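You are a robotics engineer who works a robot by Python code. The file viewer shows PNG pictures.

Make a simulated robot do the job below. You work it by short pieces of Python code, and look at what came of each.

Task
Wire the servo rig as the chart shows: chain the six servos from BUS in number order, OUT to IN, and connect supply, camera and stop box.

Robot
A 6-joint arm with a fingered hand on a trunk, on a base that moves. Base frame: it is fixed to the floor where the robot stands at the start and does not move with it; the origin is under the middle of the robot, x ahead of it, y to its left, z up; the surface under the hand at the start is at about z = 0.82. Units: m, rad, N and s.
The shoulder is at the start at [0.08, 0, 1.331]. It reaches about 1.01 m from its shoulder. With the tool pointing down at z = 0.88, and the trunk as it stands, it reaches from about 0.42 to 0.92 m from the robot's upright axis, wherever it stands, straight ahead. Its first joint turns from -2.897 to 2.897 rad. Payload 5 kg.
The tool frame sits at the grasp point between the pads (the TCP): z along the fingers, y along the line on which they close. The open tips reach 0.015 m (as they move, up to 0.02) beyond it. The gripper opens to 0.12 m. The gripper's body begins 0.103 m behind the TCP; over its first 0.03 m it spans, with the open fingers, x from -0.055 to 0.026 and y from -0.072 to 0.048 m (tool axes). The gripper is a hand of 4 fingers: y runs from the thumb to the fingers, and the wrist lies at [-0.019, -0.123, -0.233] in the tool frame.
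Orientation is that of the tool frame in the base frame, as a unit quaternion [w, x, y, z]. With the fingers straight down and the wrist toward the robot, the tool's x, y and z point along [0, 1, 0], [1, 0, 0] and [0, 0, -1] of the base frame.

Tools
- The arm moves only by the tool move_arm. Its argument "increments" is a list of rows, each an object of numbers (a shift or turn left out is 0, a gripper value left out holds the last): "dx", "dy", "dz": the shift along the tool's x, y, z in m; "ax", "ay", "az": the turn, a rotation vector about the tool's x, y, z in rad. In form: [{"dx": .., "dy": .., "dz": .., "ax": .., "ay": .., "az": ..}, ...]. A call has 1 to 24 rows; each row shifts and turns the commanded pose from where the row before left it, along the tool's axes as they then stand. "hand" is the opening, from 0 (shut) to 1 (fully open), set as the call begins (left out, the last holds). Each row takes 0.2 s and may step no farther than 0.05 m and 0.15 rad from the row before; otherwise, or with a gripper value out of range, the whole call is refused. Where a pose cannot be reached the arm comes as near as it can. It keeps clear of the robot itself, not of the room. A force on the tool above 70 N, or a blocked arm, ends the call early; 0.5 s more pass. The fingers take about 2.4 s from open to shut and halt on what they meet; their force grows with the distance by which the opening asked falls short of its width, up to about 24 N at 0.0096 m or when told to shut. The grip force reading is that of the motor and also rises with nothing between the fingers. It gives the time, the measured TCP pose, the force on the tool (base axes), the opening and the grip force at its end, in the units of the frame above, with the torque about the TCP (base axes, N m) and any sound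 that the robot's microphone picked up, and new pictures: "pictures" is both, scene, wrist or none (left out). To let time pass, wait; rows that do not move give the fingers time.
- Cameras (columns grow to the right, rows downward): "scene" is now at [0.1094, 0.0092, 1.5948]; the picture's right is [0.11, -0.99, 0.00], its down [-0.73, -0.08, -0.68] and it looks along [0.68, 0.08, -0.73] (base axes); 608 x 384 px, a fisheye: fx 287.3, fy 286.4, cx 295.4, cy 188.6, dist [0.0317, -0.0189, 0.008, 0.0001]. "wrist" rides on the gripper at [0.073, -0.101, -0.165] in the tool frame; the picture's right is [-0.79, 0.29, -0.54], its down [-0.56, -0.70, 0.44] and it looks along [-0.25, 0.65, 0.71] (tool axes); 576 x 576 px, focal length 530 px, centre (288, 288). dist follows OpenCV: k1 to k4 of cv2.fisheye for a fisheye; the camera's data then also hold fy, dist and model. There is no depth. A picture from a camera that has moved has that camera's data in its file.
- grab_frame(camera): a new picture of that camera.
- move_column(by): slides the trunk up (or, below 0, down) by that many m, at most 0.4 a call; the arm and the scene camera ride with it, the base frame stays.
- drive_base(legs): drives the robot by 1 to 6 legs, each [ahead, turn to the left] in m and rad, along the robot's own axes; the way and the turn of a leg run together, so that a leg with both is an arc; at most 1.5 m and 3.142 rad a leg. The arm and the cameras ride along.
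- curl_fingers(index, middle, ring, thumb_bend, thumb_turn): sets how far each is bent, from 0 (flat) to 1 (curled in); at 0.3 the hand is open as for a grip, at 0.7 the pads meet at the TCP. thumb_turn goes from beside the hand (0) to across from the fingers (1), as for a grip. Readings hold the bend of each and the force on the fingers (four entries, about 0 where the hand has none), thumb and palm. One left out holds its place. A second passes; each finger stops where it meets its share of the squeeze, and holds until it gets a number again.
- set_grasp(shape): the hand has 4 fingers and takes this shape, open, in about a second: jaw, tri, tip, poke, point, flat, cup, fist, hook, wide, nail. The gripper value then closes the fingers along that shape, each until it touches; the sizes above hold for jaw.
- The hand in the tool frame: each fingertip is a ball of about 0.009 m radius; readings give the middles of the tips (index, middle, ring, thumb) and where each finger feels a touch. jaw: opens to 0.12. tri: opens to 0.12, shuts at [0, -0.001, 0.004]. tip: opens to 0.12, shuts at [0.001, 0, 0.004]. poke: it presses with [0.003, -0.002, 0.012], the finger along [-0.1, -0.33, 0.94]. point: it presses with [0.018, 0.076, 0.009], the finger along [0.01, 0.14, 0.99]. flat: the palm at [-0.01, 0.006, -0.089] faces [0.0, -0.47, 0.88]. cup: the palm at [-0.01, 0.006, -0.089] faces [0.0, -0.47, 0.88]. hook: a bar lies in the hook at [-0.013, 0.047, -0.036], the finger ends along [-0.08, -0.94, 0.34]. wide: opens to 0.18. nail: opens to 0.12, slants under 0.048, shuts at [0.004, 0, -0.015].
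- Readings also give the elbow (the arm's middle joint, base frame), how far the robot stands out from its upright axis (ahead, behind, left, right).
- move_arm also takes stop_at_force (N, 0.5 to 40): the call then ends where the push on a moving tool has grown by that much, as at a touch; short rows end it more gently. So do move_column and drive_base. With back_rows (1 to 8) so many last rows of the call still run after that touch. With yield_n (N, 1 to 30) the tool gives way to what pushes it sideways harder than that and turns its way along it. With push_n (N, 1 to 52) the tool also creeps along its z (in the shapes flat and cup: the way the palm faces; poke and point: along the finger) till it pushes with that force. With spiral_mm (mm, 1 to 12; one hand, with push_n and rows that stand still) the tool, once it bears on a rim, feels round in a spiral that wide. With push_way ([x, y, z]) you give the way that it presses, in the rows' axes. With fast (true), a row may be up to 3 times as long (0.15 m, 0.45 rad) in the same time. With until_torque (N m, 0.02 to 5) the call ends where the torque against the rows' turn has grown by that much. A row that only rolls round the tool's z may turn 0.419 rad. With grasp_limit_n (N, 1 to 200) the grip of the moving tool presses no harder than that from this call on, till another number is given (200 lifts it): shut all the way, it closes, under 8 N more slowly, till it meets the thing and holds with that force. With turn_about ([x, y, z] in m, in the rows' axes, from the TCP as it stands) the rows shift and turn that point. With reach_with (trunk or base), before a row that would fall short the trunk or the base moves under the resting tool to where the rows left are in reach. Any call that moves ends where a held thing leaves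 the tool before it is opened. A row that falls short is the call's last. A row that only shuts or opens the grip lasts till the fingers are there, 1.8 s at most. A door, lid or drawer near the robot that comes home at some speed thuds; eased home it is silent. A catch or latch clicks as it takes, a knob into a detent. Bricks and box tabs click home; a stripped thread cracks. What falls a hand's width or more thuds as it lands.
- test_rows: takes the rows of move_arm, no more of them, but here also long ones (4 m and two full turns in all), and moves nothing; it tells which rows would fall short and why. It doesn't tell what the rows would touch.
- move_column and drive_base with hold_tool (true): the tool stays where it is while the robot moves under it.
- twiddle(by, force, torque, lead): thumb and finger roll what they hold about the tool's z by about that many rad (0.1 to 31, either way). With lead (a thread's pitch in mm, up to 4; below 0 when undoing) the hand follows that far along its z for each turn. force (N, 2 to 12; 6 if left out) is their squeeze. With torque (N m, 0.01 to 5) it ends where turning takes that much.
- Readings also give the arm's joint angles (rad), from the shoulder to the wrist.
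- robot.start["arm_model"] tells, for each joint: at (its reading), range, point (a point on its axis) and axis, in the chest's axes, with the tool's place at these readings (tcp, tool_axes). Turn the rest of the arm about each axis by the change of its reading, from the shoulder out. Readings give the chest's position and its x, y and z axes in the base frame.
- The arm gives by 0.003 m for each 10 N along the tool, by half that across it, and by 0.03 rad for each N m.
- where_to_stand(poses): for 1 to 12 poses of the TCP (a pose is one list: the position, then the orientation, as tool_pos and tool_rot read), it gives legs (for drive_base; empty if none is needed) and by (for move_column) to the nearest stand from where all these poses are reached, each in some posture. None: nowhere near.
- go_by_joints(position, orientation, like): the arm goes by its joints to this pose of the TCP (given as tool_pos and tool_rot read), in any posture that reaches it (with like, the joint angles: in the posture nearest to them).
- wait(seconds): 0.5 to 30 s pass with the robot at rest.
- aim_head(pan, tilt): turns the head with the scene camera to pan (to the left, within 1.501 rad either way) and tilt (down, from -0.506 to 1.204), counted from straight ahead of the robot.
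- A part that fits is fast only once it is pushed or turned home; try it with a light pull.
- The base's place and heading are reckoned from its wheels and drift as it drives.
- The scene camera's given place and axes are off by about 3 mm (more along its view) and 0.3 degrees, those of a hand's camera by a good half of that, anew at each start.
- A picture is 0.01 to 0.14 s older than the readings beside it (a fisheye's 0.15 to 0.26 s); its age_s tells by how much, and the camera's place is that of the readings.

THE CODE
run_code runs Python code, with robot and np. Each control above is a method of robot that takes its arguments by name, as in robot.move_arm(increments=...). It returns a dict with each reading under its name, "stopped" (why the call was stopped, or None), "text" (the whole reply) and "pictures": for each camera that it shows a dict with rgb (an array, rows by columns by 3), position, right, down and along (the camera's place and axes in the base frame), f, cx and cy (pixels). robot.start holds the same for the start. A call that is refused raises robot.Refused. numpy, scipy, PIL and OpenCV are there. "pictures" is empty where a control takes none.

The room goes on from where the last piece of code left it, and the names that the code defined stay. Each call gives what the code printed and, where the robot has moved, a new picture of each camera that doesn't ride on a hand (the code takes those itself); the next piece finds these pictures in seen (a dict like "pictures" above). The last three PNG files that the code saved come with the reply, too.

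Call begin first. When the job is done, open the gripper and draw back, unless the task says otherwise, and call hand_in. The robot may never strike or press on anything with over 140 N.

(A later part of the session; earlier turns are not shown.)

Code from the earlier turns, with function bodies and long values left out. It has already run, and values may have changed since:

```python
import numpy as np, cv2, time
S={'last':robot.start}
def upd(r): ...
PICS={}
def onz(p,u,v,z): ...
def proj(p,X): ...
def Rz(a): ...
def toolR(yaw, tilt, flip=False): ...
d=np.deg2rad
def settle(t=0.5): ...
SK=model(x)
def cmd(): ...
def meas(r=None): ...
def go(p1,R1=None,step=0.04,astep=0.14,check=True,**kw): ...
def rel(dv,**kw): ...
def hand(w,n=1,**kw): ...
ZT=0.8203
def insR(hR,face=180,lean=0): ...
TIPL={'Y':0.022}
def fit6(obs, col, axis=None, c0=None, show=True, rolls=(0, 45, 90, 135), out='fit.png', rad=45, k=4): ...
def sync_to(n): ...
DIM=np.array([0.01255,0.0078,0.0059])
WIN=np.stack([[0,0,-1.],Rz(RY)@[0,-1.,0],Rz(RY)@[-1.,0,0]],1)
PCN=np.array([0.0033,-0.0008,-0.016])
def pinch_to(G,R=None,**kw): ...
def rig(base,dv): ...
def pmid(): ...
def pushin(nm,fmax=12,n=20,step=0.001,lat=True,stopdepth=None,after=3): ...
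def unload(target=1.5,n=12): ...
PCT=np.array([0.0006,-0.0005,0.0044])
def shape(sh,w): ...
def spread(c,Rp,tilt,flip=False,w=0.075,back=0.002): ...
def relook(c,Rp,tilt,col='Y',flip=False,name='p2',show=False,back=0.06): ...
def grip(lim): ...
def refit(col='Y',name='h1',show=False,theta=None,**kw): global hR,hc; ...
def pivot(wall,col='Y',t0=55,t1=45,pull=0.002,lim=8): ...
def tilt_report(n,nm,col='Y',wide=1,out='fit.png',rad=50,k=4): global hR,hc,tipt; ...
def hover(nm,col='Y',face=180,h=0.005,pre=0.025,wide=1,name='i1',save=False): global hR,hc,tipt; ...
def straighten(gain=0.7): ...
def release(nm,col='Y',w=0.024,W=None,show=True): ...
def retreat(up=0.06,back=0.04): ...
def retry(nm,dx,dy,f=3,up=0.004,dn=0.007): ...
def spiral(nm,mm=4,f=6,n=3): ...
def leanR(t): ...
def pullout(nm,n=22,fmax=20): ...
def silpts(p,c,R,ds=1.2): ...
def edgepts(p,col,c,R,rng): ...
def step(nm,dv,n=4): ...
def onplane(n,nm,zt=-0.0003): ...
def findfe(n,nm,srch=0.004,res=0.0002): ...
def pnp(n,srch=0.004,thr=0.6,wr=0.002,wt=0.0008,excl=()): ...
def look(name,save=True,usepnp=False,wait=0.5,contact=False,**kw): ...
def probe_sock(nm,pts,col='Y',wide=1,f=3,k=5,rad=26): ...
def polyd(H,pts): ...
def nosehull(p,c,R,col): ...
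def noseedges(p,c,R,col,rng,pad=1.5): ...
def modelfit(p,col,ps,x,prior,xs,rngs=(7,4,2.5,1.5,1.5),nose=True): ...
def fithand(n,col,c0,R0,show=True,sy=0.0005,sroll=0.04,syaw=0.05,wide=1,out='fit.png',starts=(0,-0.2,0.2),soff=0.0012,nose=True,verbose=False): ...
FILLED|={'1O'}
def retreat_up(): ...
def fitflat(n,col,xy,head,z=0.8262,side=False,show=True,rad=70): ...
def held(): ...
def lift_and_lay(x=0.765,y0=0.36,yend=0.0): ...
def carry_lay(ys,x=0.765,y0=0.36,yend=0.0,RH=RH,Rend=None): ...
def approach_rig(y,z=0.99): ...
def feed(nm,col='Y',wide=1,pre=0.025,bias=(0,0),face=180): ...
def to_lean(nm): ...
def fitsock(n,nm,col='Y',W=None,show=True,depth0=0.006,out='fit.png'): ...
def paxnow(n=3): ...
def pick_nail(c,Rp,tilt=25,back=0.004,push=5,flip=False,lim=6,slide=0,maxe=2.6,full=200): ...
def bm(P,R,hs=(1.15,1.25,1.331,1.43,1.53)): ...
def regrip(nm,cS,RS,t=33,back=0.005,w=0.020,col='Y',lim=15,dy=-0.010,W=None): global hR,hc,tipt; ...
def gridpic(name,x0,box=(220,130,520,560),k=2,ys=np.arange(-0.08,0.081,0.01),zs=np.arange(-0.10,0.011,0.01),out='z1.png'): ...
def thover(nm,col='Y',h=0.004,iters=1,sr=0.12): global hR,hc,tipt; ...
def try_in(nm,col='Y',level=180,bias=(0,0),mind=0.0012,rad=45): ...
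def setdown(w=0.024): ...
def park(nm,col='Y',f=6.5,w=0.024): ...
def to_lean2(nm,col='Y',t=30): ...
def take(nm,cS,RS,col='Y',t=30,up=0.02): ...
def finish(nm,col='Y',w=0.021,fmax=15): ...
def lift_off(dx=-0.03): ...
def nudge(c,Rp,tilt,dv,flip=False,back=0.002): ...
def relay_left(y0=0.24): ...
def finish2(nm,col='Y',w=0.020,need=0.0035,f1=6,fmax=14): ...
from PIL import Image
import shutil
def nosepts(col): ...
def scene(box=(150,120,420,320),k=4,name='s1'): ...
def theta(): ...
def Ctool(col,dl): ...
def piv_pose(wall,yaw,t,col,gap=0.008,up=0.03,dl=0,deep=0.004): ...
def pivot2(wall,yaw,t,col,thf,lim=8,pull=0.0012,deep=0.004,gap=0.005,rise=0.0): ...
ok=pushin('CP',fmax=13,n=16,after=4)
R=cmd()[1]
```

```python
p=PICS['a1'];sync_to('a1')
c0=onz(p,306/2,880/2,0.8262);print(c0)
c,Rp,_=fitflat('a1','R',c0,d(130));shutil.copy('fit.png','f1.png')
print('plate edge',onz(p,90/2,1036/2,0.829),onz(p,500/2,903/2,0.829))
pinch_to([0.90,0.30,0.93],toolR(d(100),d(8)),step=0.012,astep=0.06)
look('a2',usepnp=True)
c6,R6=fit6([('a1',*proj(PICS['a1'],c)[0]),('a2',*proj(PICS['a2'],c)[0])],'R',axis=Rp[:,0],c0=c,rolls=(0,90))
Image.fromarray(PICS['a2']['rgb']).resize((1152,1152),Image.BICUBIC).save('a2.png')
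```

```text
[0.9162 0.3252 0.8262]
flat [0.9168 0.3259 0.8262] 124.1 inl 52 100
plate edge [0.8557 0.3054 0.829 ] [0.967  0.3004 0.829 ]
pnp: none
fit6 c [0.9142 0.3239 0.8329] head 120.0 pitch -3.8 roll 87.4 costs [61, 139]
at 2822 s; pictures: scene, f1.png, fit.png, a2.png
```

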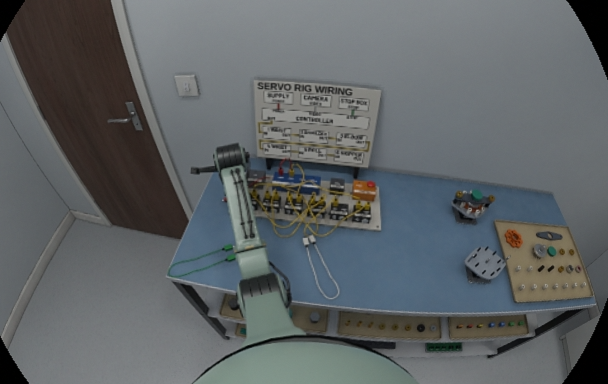

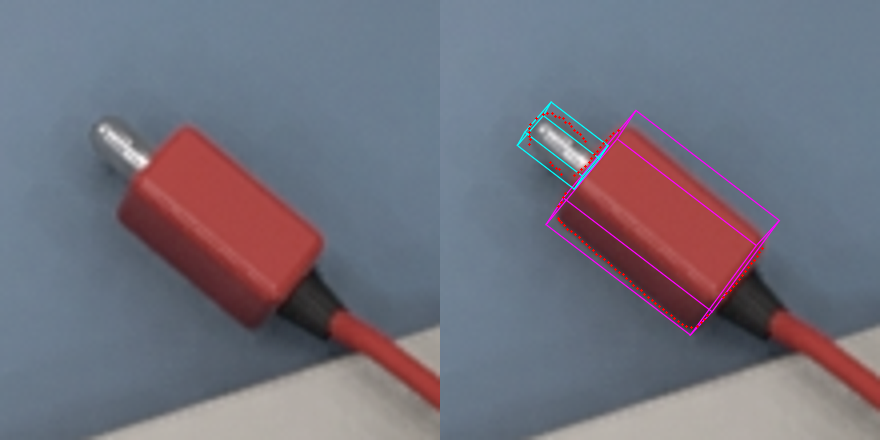

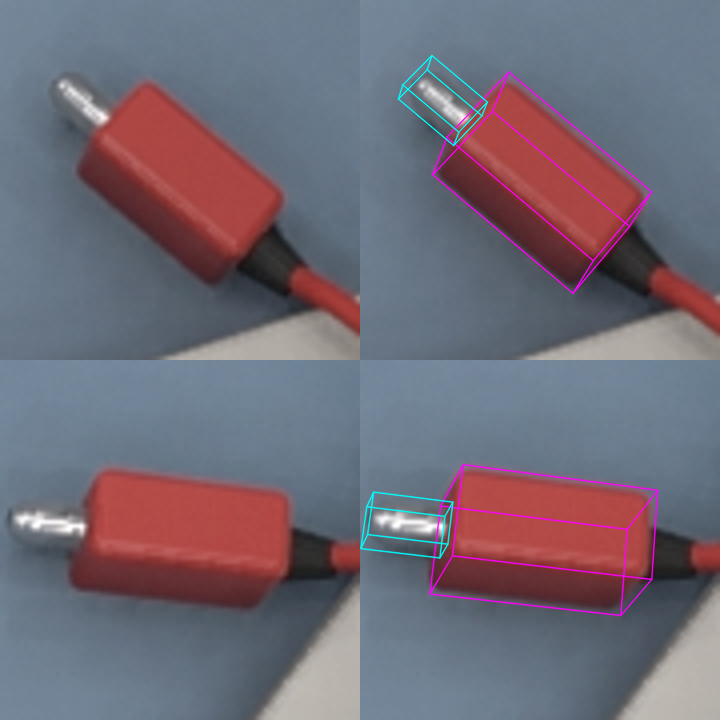

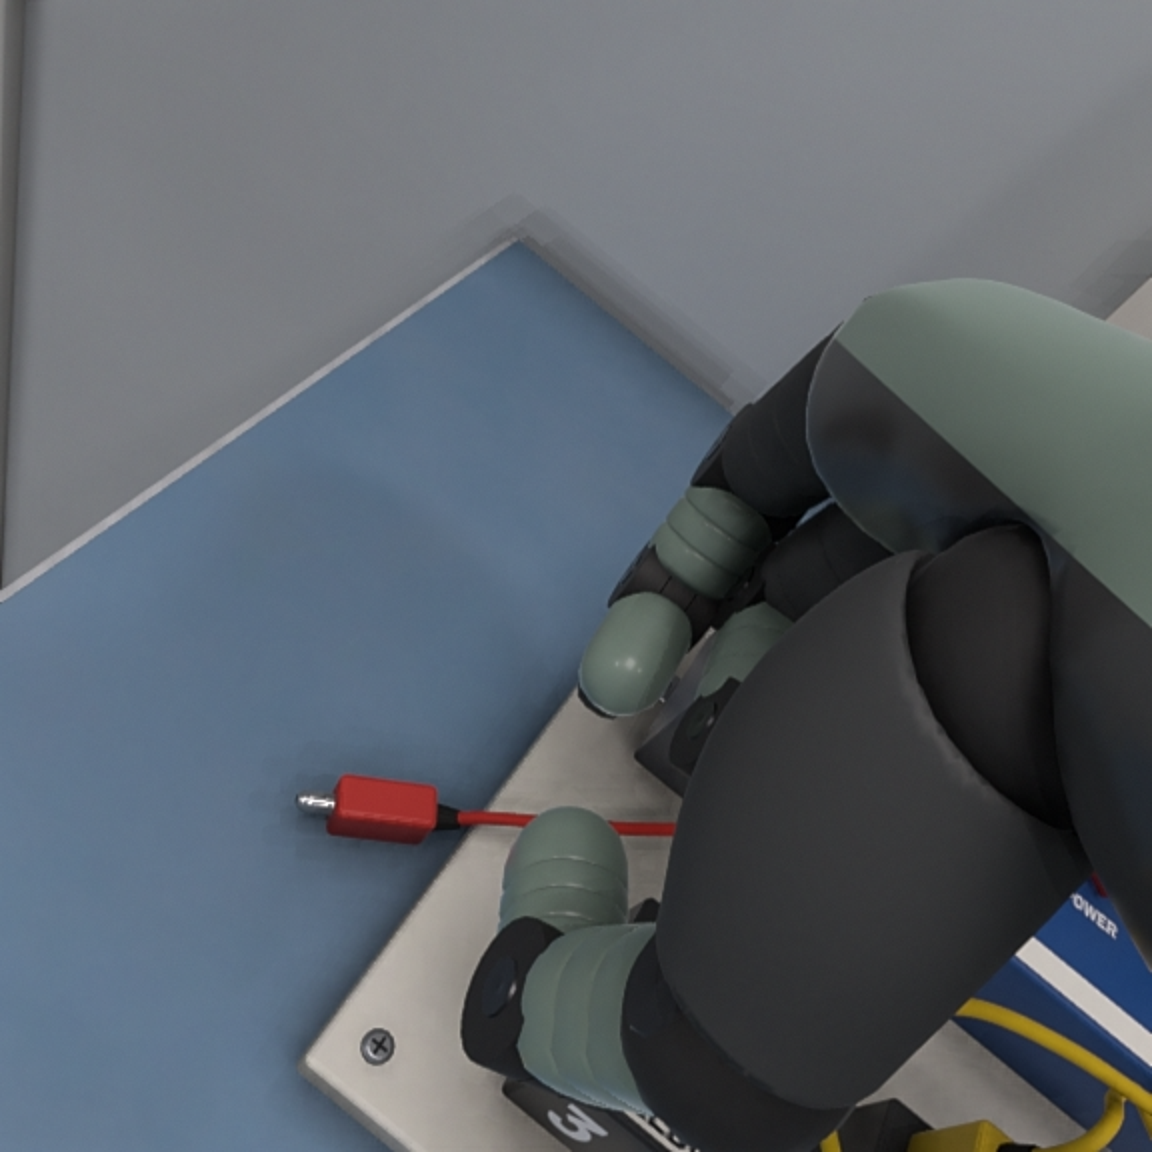

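```python
sync_to('a2')
h=d(120);a=np.array([np.cos(h),np.sin(h),0]);R=toolR(h,d(-12))
G=np.array([0.9150,0.3247,ZT+0.0125])+0.001*a
go(G+[0,0,0.085]-R@PCT,R,step=0.012,astep=0.06);shape('tip',0.019)
go(G+[0,0,0.03]-R@PCT,R,step=0.008,stop_at_force=3)
look('a3',usepnp=True,save=False);sync_to('a3')
c6,R6=fit6([('a1',*proj(PICS['a1'],c6)[0]),('a2',*proj(PICS['a2'],c6)[0]),('a3',*proj(PICS['a3'],c6)[0])],'R',axis=R6[:,0],c0=c6,rolls=(90,))
Image.fromarray(PICS['a3']['rgb']).resize((1152,1152),Image.BICUBIC).save('a2.png')
```

```text
pnp: none
fit6 c [0.9145 0.3242 0.8309] head 119.9 pitch -3.8 roll 88.1 costs [261]
at 2832 s; pictures: scene, fit.png, a2.png
```

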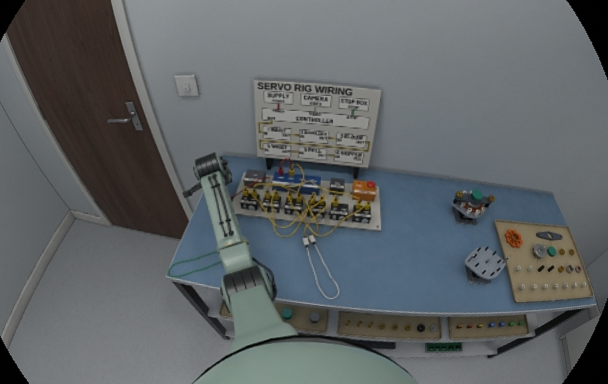

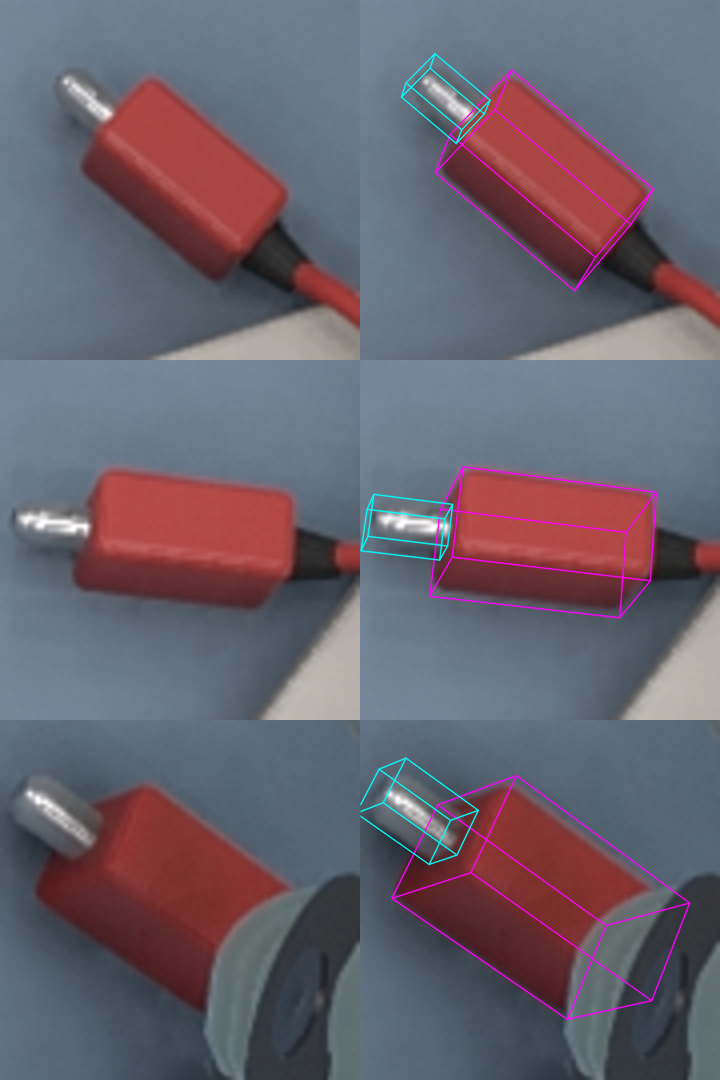

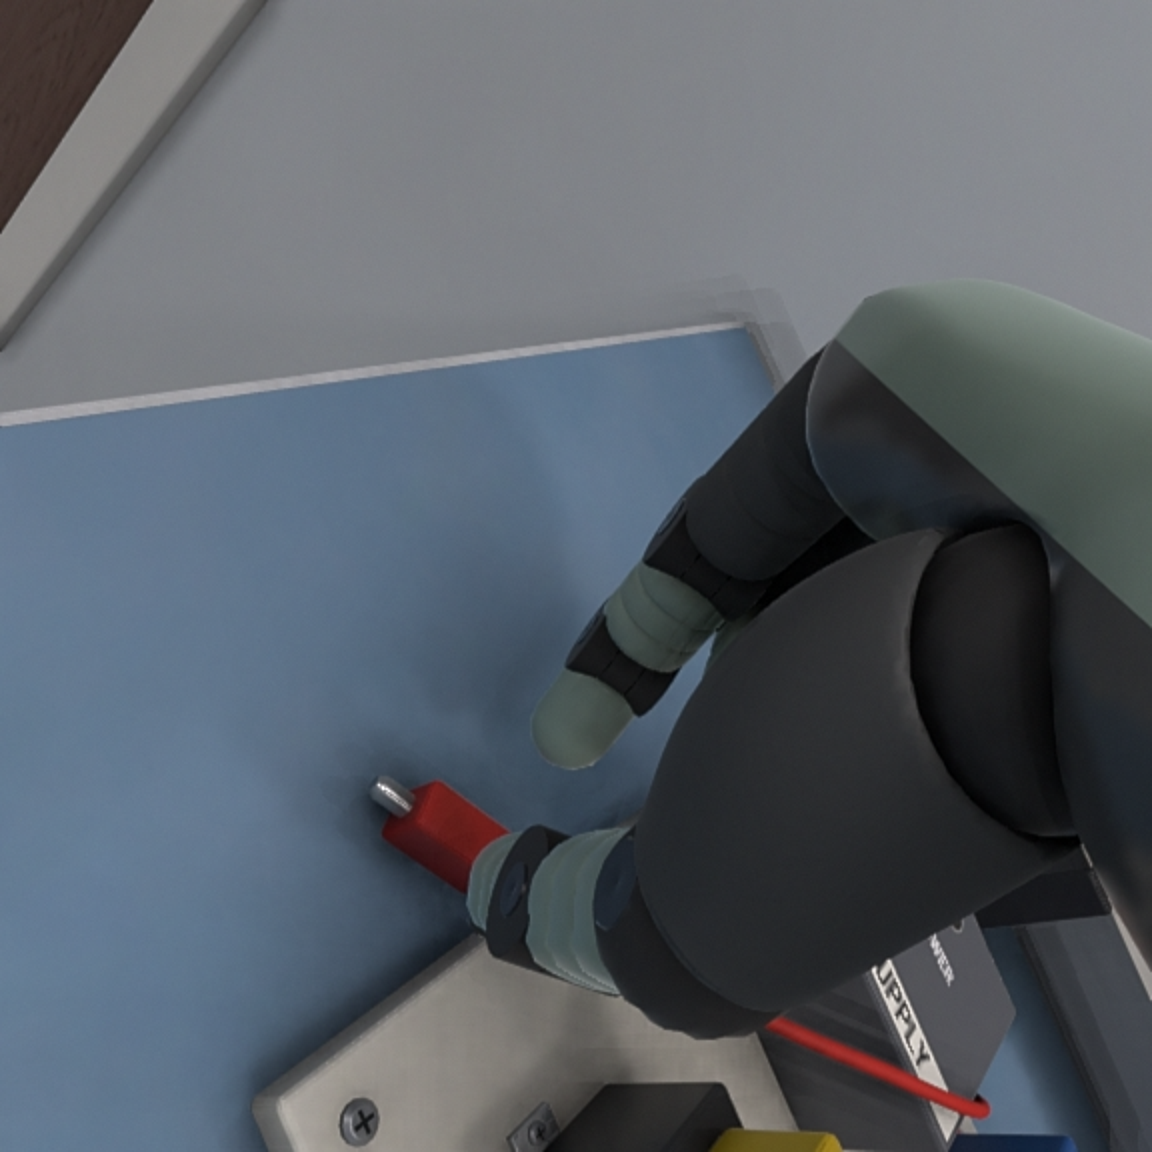

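```python
G=np.array([0.9147,0.3245,ZT+0.012])+0.001*a
r=go(G-R@PCT,R,step=0.002,stop_at_force=3);print(r['stopped'],r.get('touch'),meas()[0]+R@PCT-G)
r=upd(robot.move_arm(increments=[{}]*8,hand=0,grasp_limit_n=7));print(r['finger forces'],r['gripper_width'],r.get('touch'));held()
S['pc']=pmid()
rel([0,0,0.005],step=0.002,free=False)
for G2 in [(0.898,0.34,ZT+0.017),(0.88,0.352,ZT+0.017),(0.862,0.36,ZT+0.017)]:
    r=pinch_to(G2,step=0.004,stop_at_force=2.5);r=settle();print(r['mean force'],r['finger forces'])
    if np.linalg.norm(r['mean force'])>1.5: break
look('a4',usepnp=True)
Image.fromarray(PICS['a4']['rgb']).resize((1152,1152),Image.BICUBIC).save('a4.png')
scene((190,140,330,260),7)
```

```text
None None [-0.0009  0.0002 -0.0013]
[7.3, 0.0, 0.0, 0.0, 7.2, 0.1] 0.0049 [[0.0025, 0.0062, 0.0044], None, None, [0.0003, -0.0058, 0.0041]]
[-0.45, -0.12, -0.2] [7.5, 0.0, 0.0, 0.0, 7.5, 0.1]
[0.18, -0.06, 0.04] [7.6, 0.0, 0.1, 0.0, 7.5, 0.1]
[-0.01, -0.4, -0.42] [7.5, 0.1, 0.0, 0.0, 7.5, 0.0]
pnp: none
at 2846 s; pictures: scene, a4.png, s1.png
```

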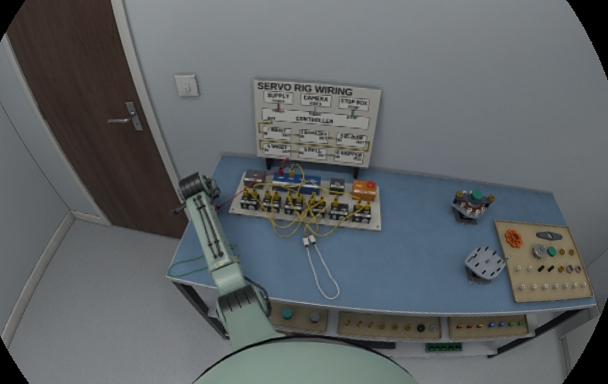

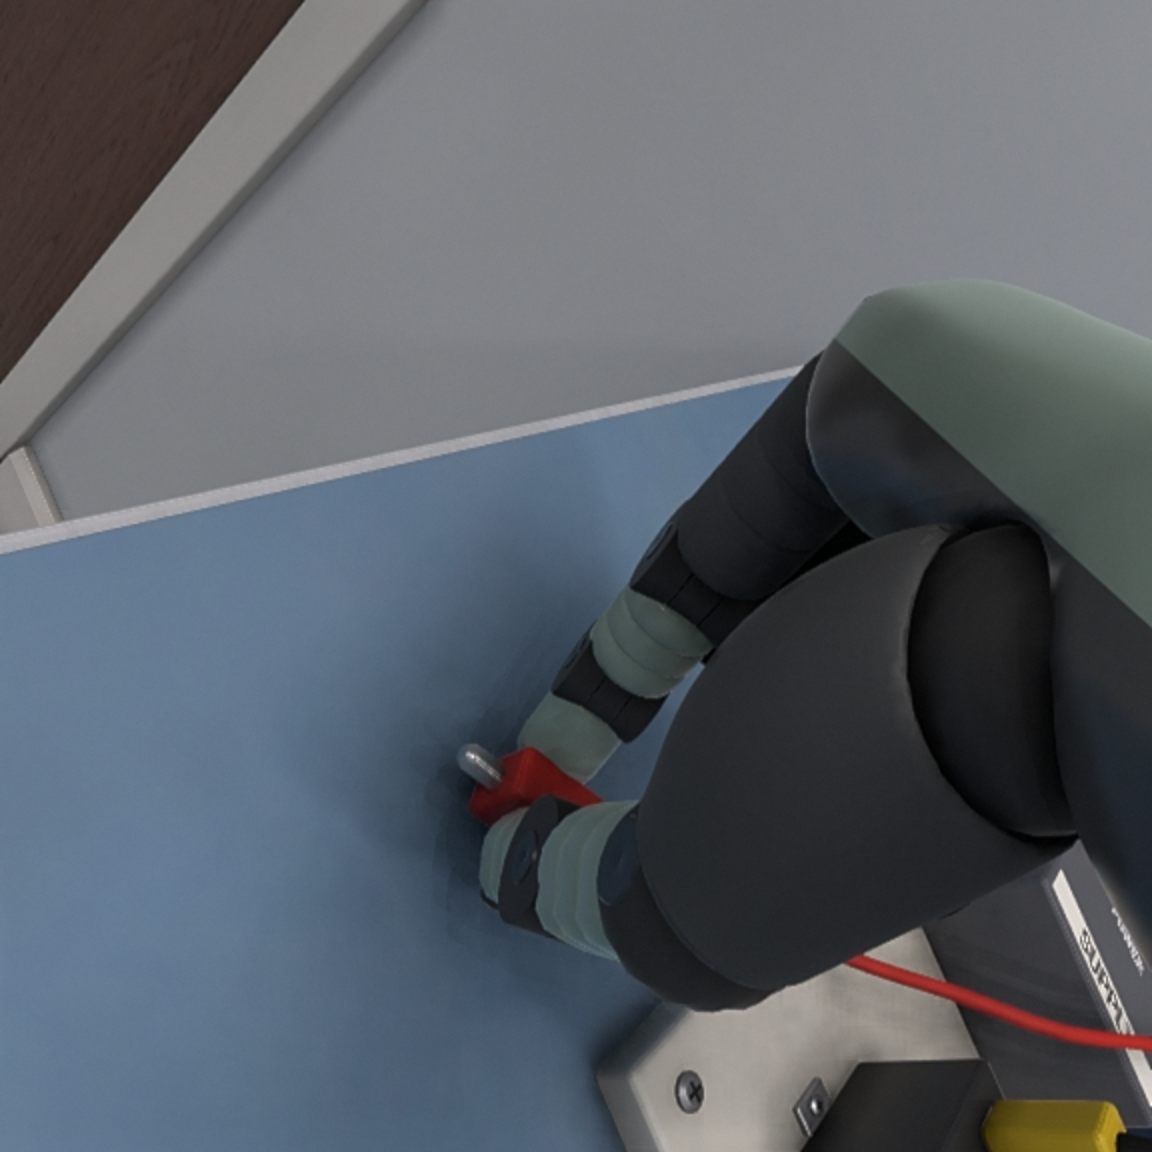

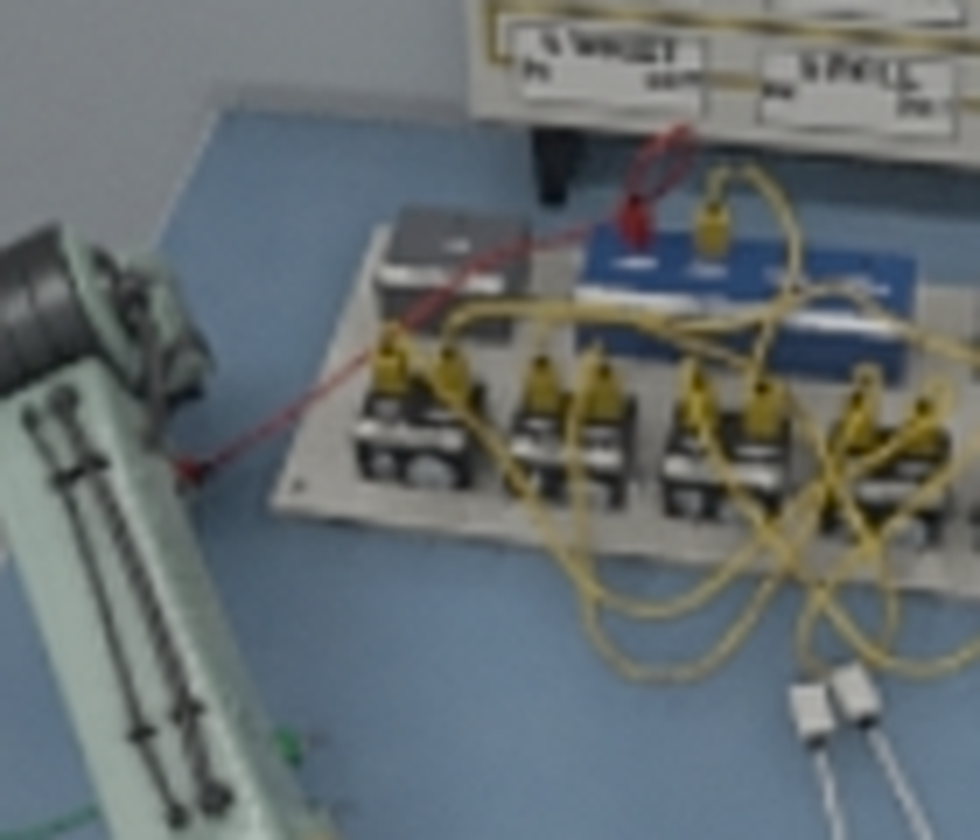

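```python
r=pinch_to([0.862,0.36,ZT+0.009],step=0.0015,stop_at_force=2.5,free=False);print(r['stopped'],meas()[0]+R@S['pc'])
hand(0.022,5);rel([0,0,0.05],step=0.01)
S['pc']=PCN.copy();shape('nail',0.026)
DIM0=DIM.copy()
pinch_to([0.885,0.325,0.92],toolR(d(122),d(12)),step=0.01,astep=0.06)
look('a1',usepnp=True)
Image.fromarray(PICS['a1']['rgb']).resize((1152,1152),Image.BICUBIC).save('a1.png')
c,Rp,_=fitflat('a1','R',np.array([0.861,0.36]),d(122),z=ZT+0.0079,side=True)
```

```text
t 2847.6 pos [0.8632, 0.3585, 0.8372] F [-0.1, -0.2, 1.1] M [0.0, -0.01, -0.03] w 0.0054 ff [8.1, 0.1, 0.0, 0.0, 7.6, 0.0] stopped stopped in row 6: the force on the tool changed by as much as was asked; the commanded pose now lies on the row's line, as far along as the tool got
stopped in row 6: the force on the tool changed by as much as was asked; the commanded pose now lies on the row's line, as far along as the tool got [0.8628 0.3586 0.8327]
pnp: none
flat [0.867  0.3512 0.8282] 123.9 inl 137 162
at 2858 s; pictures: scene, a1.png, fit.png
```

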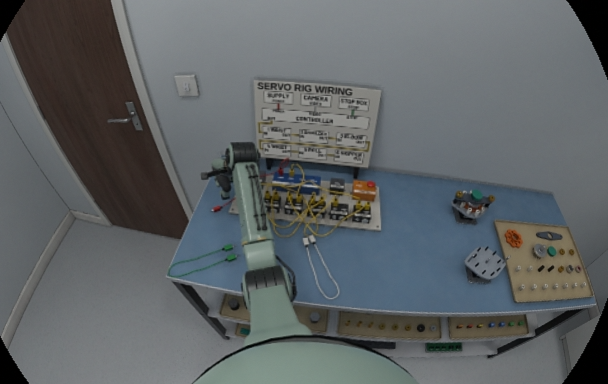

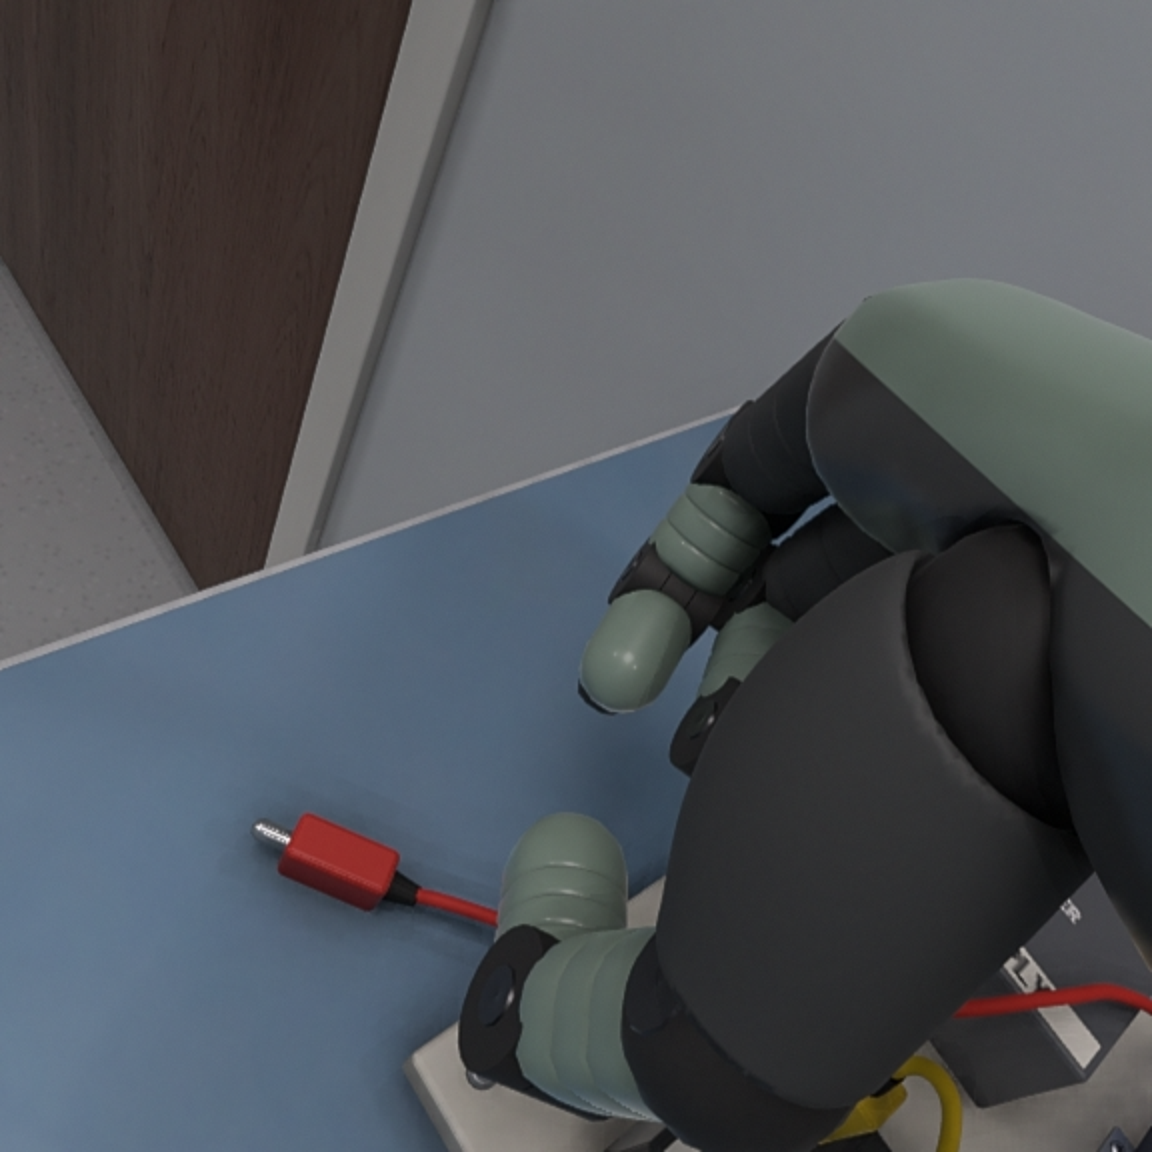

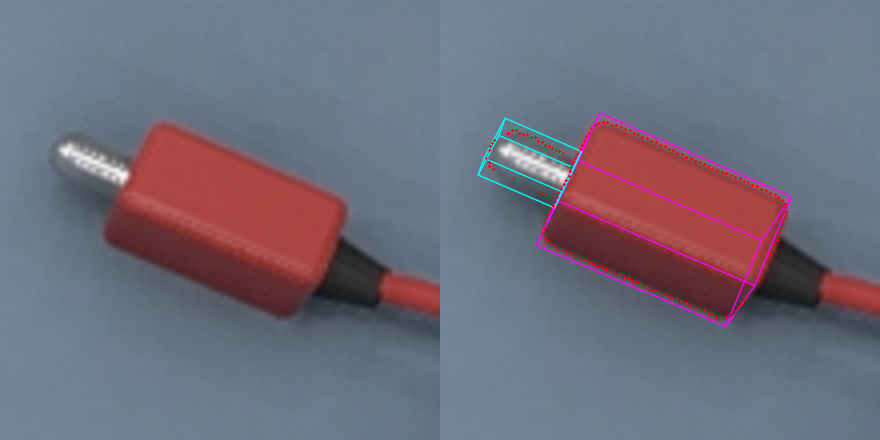

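```python
sync_to('a1')
DIM=np.array([DIM0[0],DIM0[2],DIM0[1]])
Rp=Rz(d(123.9));hand(0.022,4)
c=np.array([c[0],c[1],ZT+0.006])
hc,hR=pick_nail(c,Rp,tilt=16,back=0.004);S['off']=0.002
hc=hc+hR[:,2]*0.0019
pinch_to([0.885,0.345,0.90],step=0.008);held()
refit('R',show=True)
```

```text
t 2864.0 pos [0.8694, 0.3505, 0.8137] F [0.7, -0.7, 1.3] M [-0.03, -0.01, 0.0] w 0.0229 ff [0.0, 0.0, 0.0, 0.1, 1.7, 0.0] stopped stopped in row 12: the force on the tool changed by as much as was asked; the commanded pose now lies on the row's line, as far along as the tool got
touch at [-0.1  1.  -0.3] [None, None, None, [-0.0018, -0.0135, -0.0065]]
closed [ 0.5 -0.1 -1.1] 0.0082 [7.3, 0.1, 0.0, 0.1, 9.1, 0.0]
lifted 0.0057 [9.5, 0.1, 0.0, 0.0, 9.5, 0.1] [[0.0032, 0.0041, -0.0124], None, None, [0.002, -0.0082, -0.014]]
pnp: none
hand fit inl 146 / 185 theta 75.8 roll,yaw -0.015 -0.04 pinch in plug [-2.9 -0.4 -0.1]
at 2871 s; pictures: scene, fit.png
```

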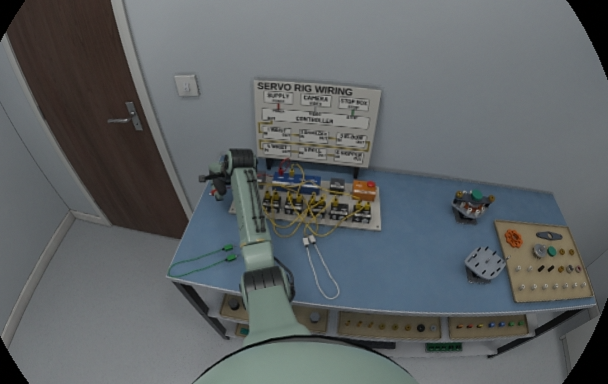

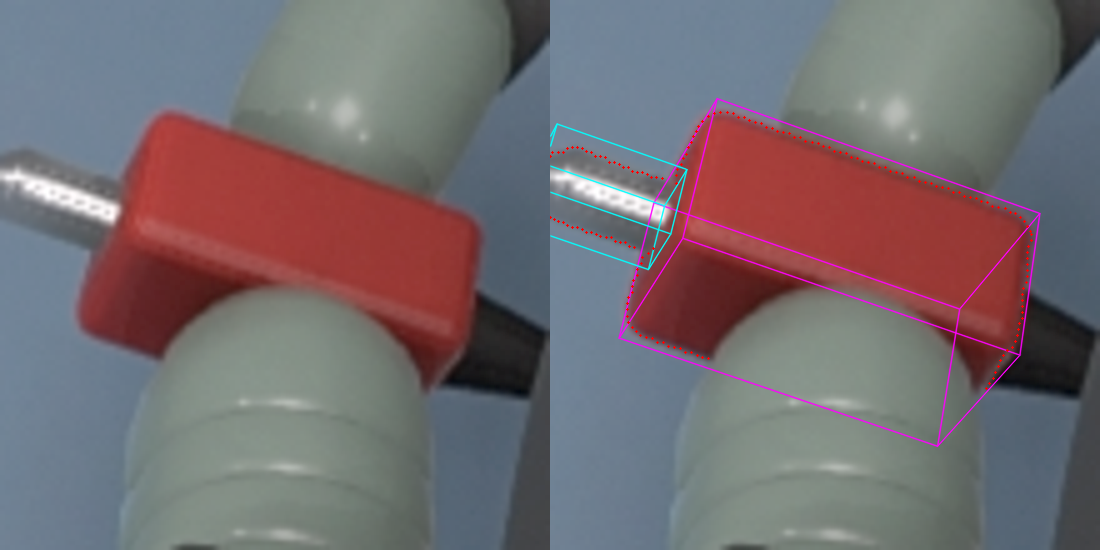

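```python
S['off']=0.001
WSB=rig(SK['SP'],[0.0095,0.018,0])
pinch_to([0.93,0.32,0.97],toolR(d(140),d(0)),step=0.008,astep=0.05);held()
go(*piv_pose(WSB,0,25,'R',gap=-0.03,up=0.10),step=0.01,astep=0.05);held()
go(*piv_pose(WSB,0,40,'R',gap=0.005,up=0.025),step=0.008,astep=0.04,stop_at_force=4);held()
refit('R',show=True)
Image.fromarray(PICS['h1']['rgb']).resize((1152,1152),Image.BICUBIC).save('h1.png')
```

```text
hand fit inl 132 / 173 theta 72.5 roll,yaw -0.024 -0.012 pinch in plug [-2.8  0.2  0.5]
at 2882 s; pictures: scene, fit.png, h1.png
```

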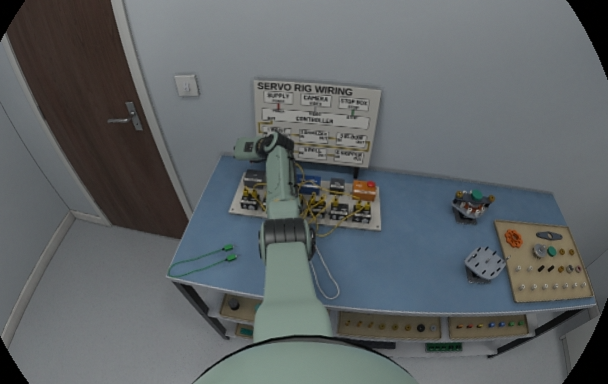

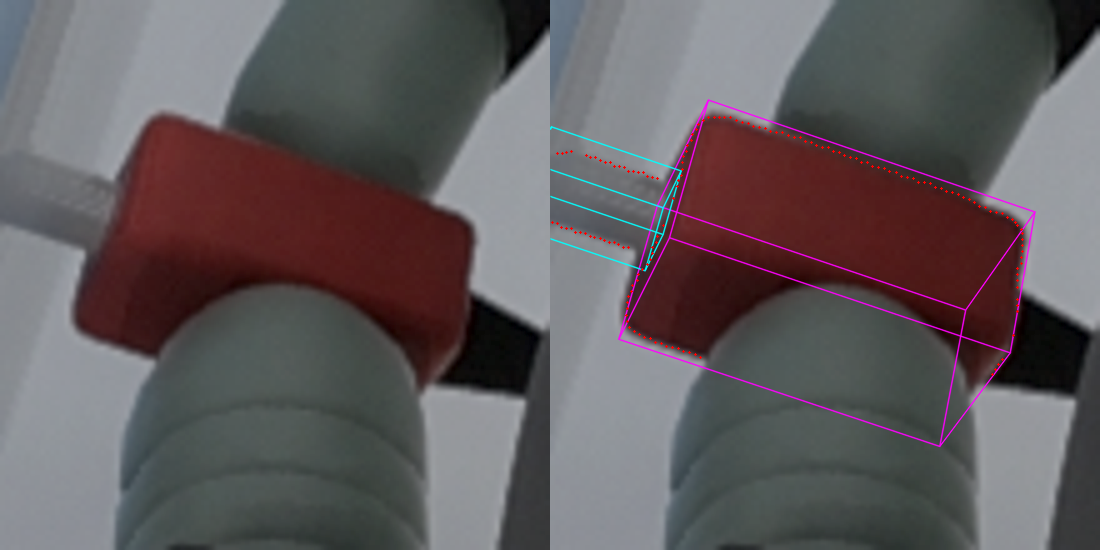

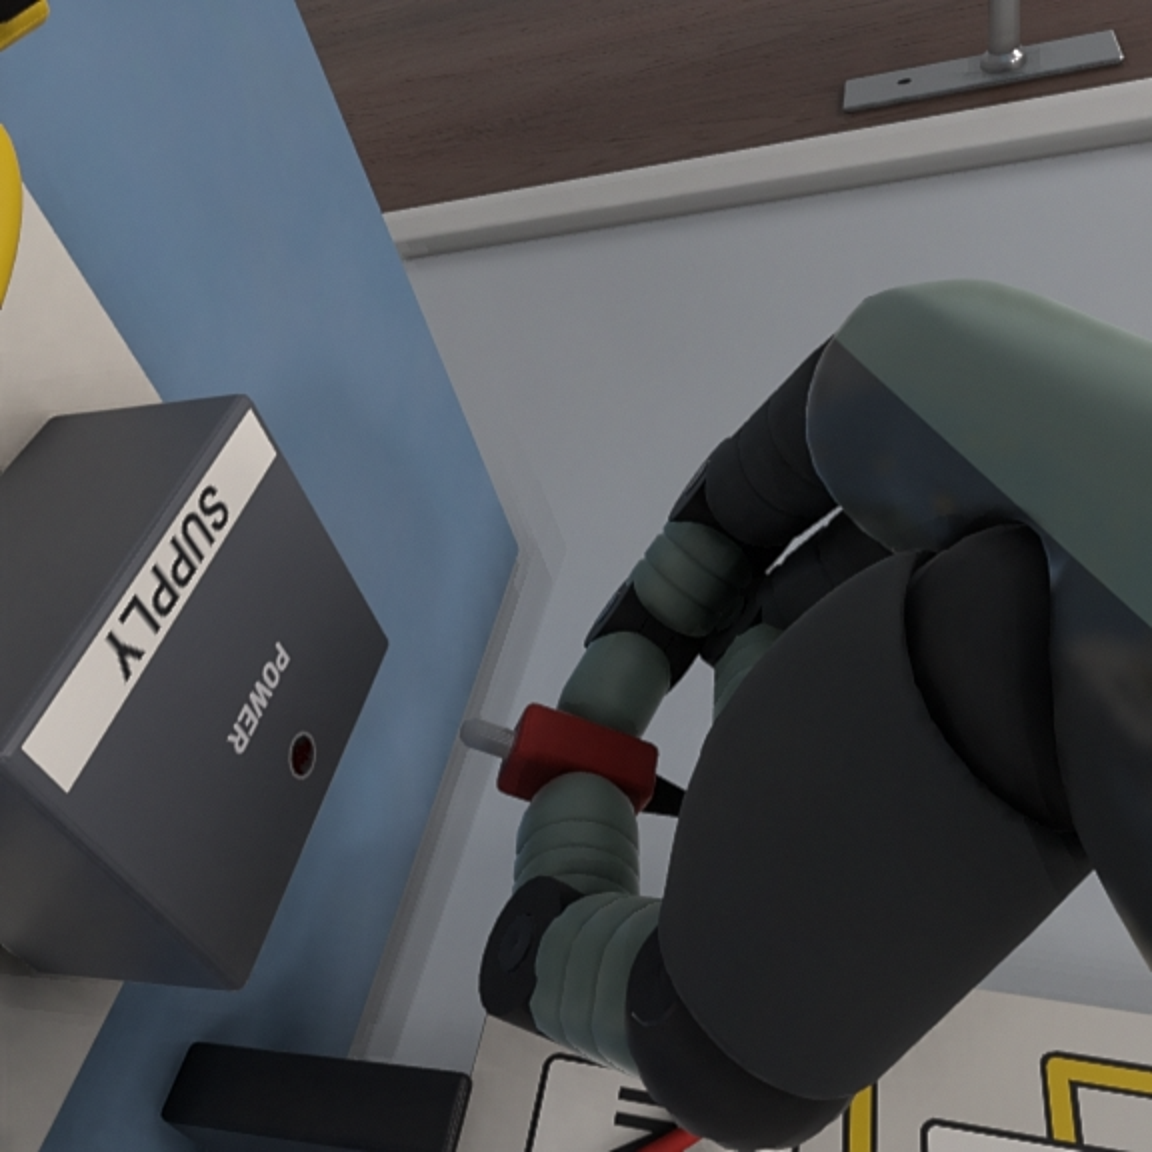

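```python
pivot2(WSB,0,40,'R',41,pull=0.001)
shutil.copy('fit.png','f1.png')
tipt=hc+hR[:,0]*TIPL['R']
Ri=insR(hR,150);r=go(rig(SK['SP'],[0,0,0.022])-Ri@tipt,Ri,step=0.006,astep=0.04,stop_at_force=3);held()
hover('SP','R',face=150,h=0.004,pre=0.015)
Image.fromarray(PICS['i1']['rgb']).resize((1152,1152),Image.BICUBIC).save('h1.png')
```

```text
-4:[1.4 0.  0.1] -9:[ 0.4 -0.3  0.3] -13:[0.6 0.3 0.2] -18:[ 1.2 -0.2 -0.7] -22:[0.8 0.3 0.3] -27:[ 1.1 -0.3  0.4] -31:[ 0.3 -0.1 -0.5] [2.7, 0.0, 0.0, 0.0, 2.5, 0.0]
hand fit inl 133 / 151 theta 37.1 roll,yaw -0.046 -0.016 pinch in plug [-1.3  0.3 -0.2]
pnp 2 0.04 [-0.1  0.2  0.2  0.4 -0.6  0.4]
hand fit inl 125 / 143 theta 37.5 roll,yaw -0.036 -0.017 pinch in plug [-1.5  0.2 -0. ]
tip-socket (rig frame, mm) [ 0.02 -0.72  4.5 ] axis [-0.005  0.003 -1.   ] wide [-0.508 -0.861  0.001]
at 2902 s; pictures: scene, f1.png, z1.png, h1.png
```

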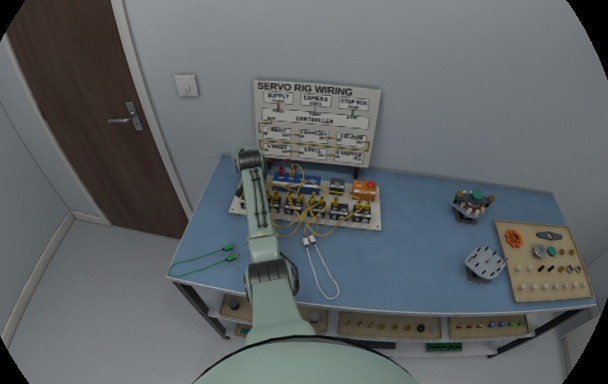

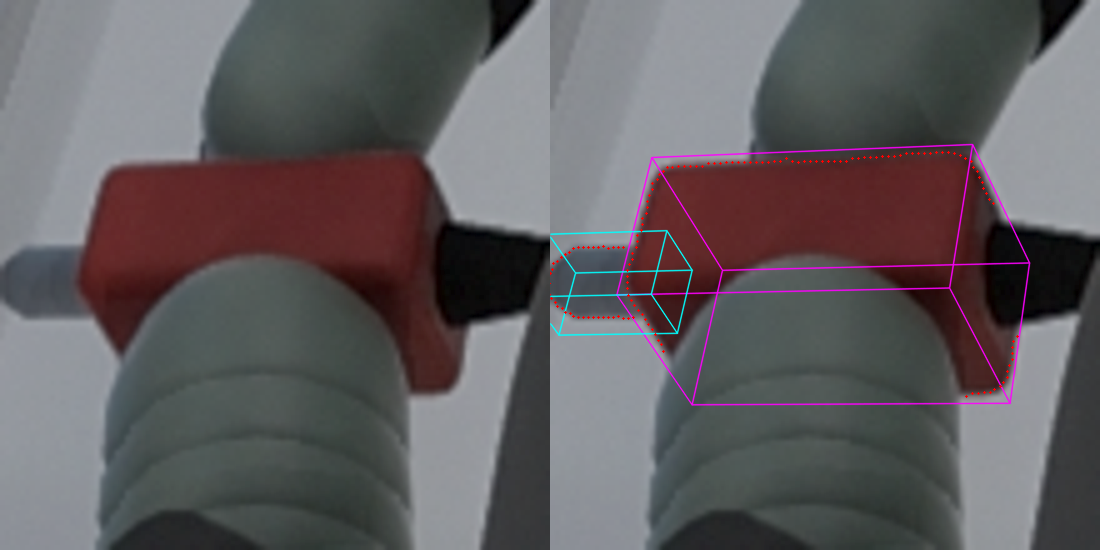

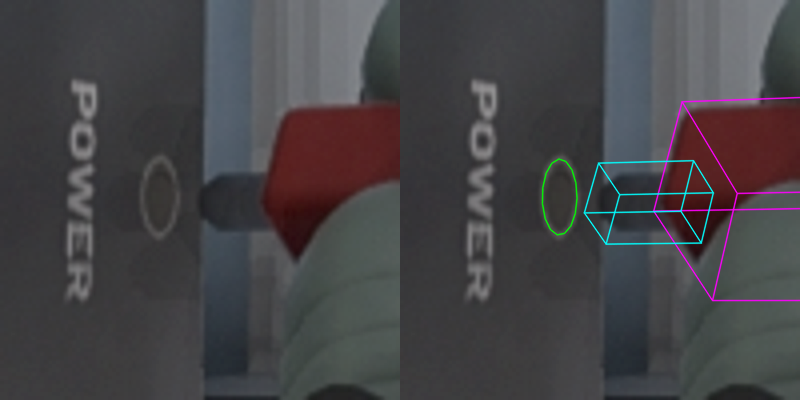

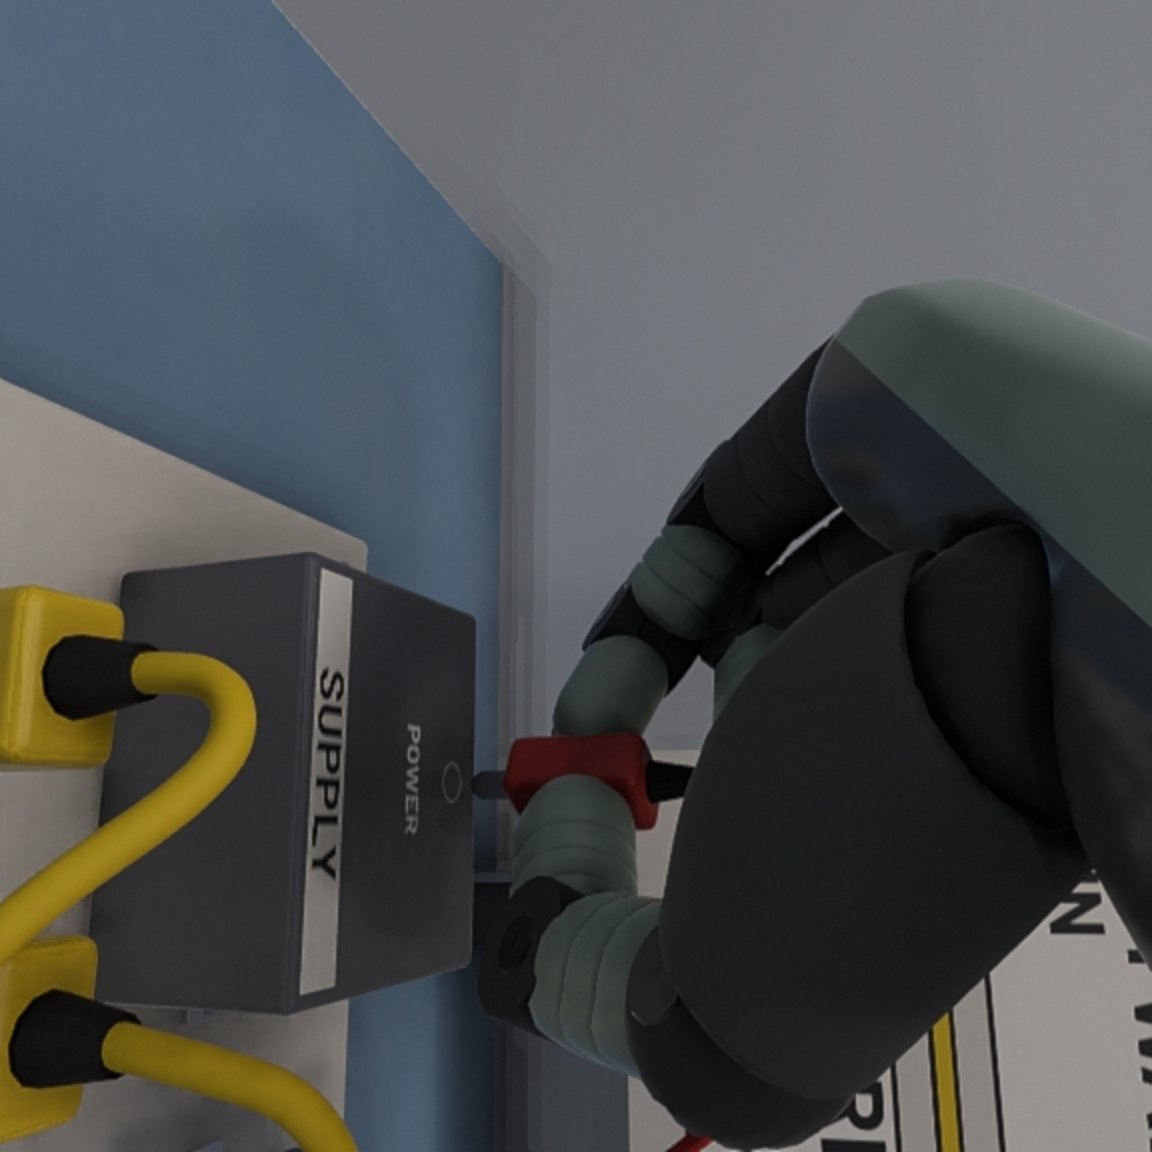

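```python
ok=try_in('SP','R',level=150);print(ok)
```

```text
t 2905.9 pos [1.03, 0.2356, 0.8842] F [-1.1, -1.6, -0.2] M [-0.03, 0.04, 0.02] w 0.0016 ff [19.1, 0.0, 0.1, 0.0, 20.8, 0.1] stopped stopped in row 15: the force on the tool changed by as much as was asked; the commanded pose now lies on the row's line, as far along as the tool got
tip [ 0.2  0.5 -4. ] F [-1.1, -1.6, -0.2] None ff [19.1, 0.0, 0.1, 0.0, 20.8, 0.1] w 0.0016 stop True
pnp 1 0.01 [-0.  -0.1  0.  -0.2 -0.1 -0.3]
tip-socket (rig frame, mm) [ 0.23  0.71 -3.25] axis [-0.005 -0.001 -1.   ] wide [-0.499 -0.867  0.004]
[-1.99, -1.31, 0.48]
True
at 2907 s; pictures: scene, z1.png
```

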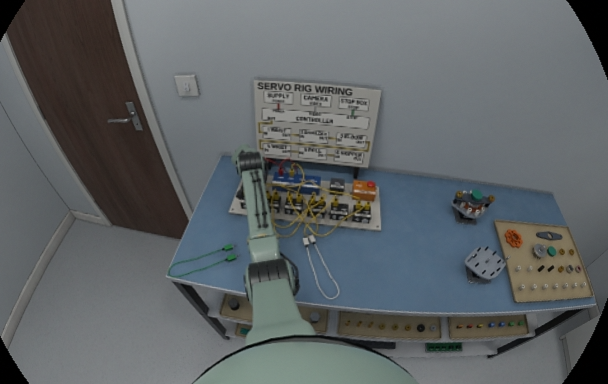

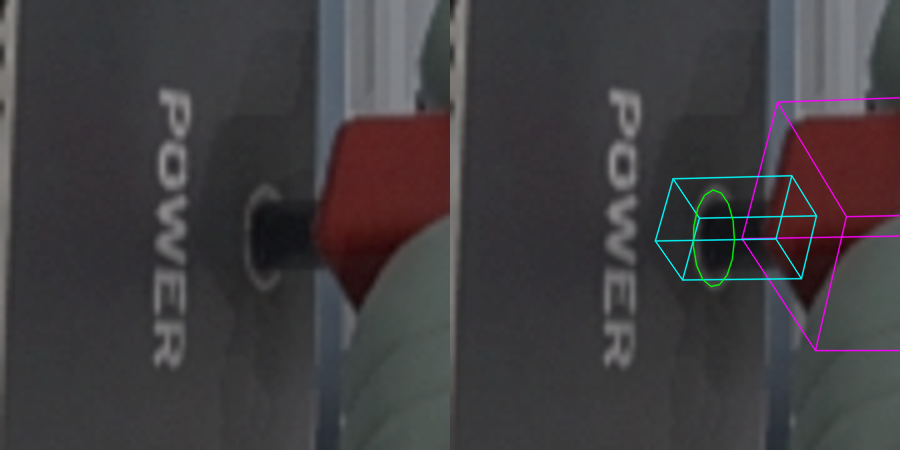

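```python
ok=pushin('SP',fmax=13,n=18,after=4)
if ok:
    FILLED.add('SP');unload();hand(0.022,4)
    R=cmd()[1]
    r=rel(-0.012*R[:,2]+[0,0,0.006],step=0.003,stop_at_force=3)
    r=rel(-0.02*R[:,2]+[0,0,0.02],step=0.005,stop_at_force=3)
    look('r1',usepnp=True,save=False);sync_to('r1');fitsock('r1','SP','R',W=Rz(d(-30))@WIN,depth0=0.009)
    Image.fromarray(PICS['r1']['rgb']).resize((1152,1152),Image.BICUBIC).save('h1.png')
```

```text
-3.0:(-1.2 -0.4 -0.4) | -3.1:(-0.5 -0.1 1.8) | -5.1:(-2.5 -1.0 2.8) | -5.4:(-2.5 -1.1 3.5) | -6.3:(-0.4 0.9 4.4) | -6.4:(-0.0 -0.0 4.8) | -6.8:(-0.1 0.4 5.6) | -6.7:(0.0 1.1 6.7) | -6.9:(-0.8 -0.5 7.8) | -7.0:(-0.3 0.2 8.8) | -9.8:(-0.7 0.7 7.3)heard: snap | -11.2:(-0.3 0.8 6.8) | -11.6:(-0.3 0.8 7.3) | -11.7:(-0.6 0.6 8.3) | -11.7:(-1.1 -0.2 9.0)
ff [24.3, 0.1, 0.0, 0.0, 25.8, 0.1] stopped None snap True
t 2921.4 pos [1.0289, 0.236, 0.8765] F [-1.3, 0.9, 4.6] M [0.03, -0.01, 0.02] w 0.0011 ff [25.0, 0.0, 0.1, 0.1, 24.4, 0.0] stopped None
pnp 2 0.03 [ 0.  -0.   0.1  0.2  0.1  0.3]
in socket SP depth mm 9.0 axis [-0.061 -0.027 -0.998] inl 133 140
at 2929 s; pictures: scene, fit.png, h1.png
```

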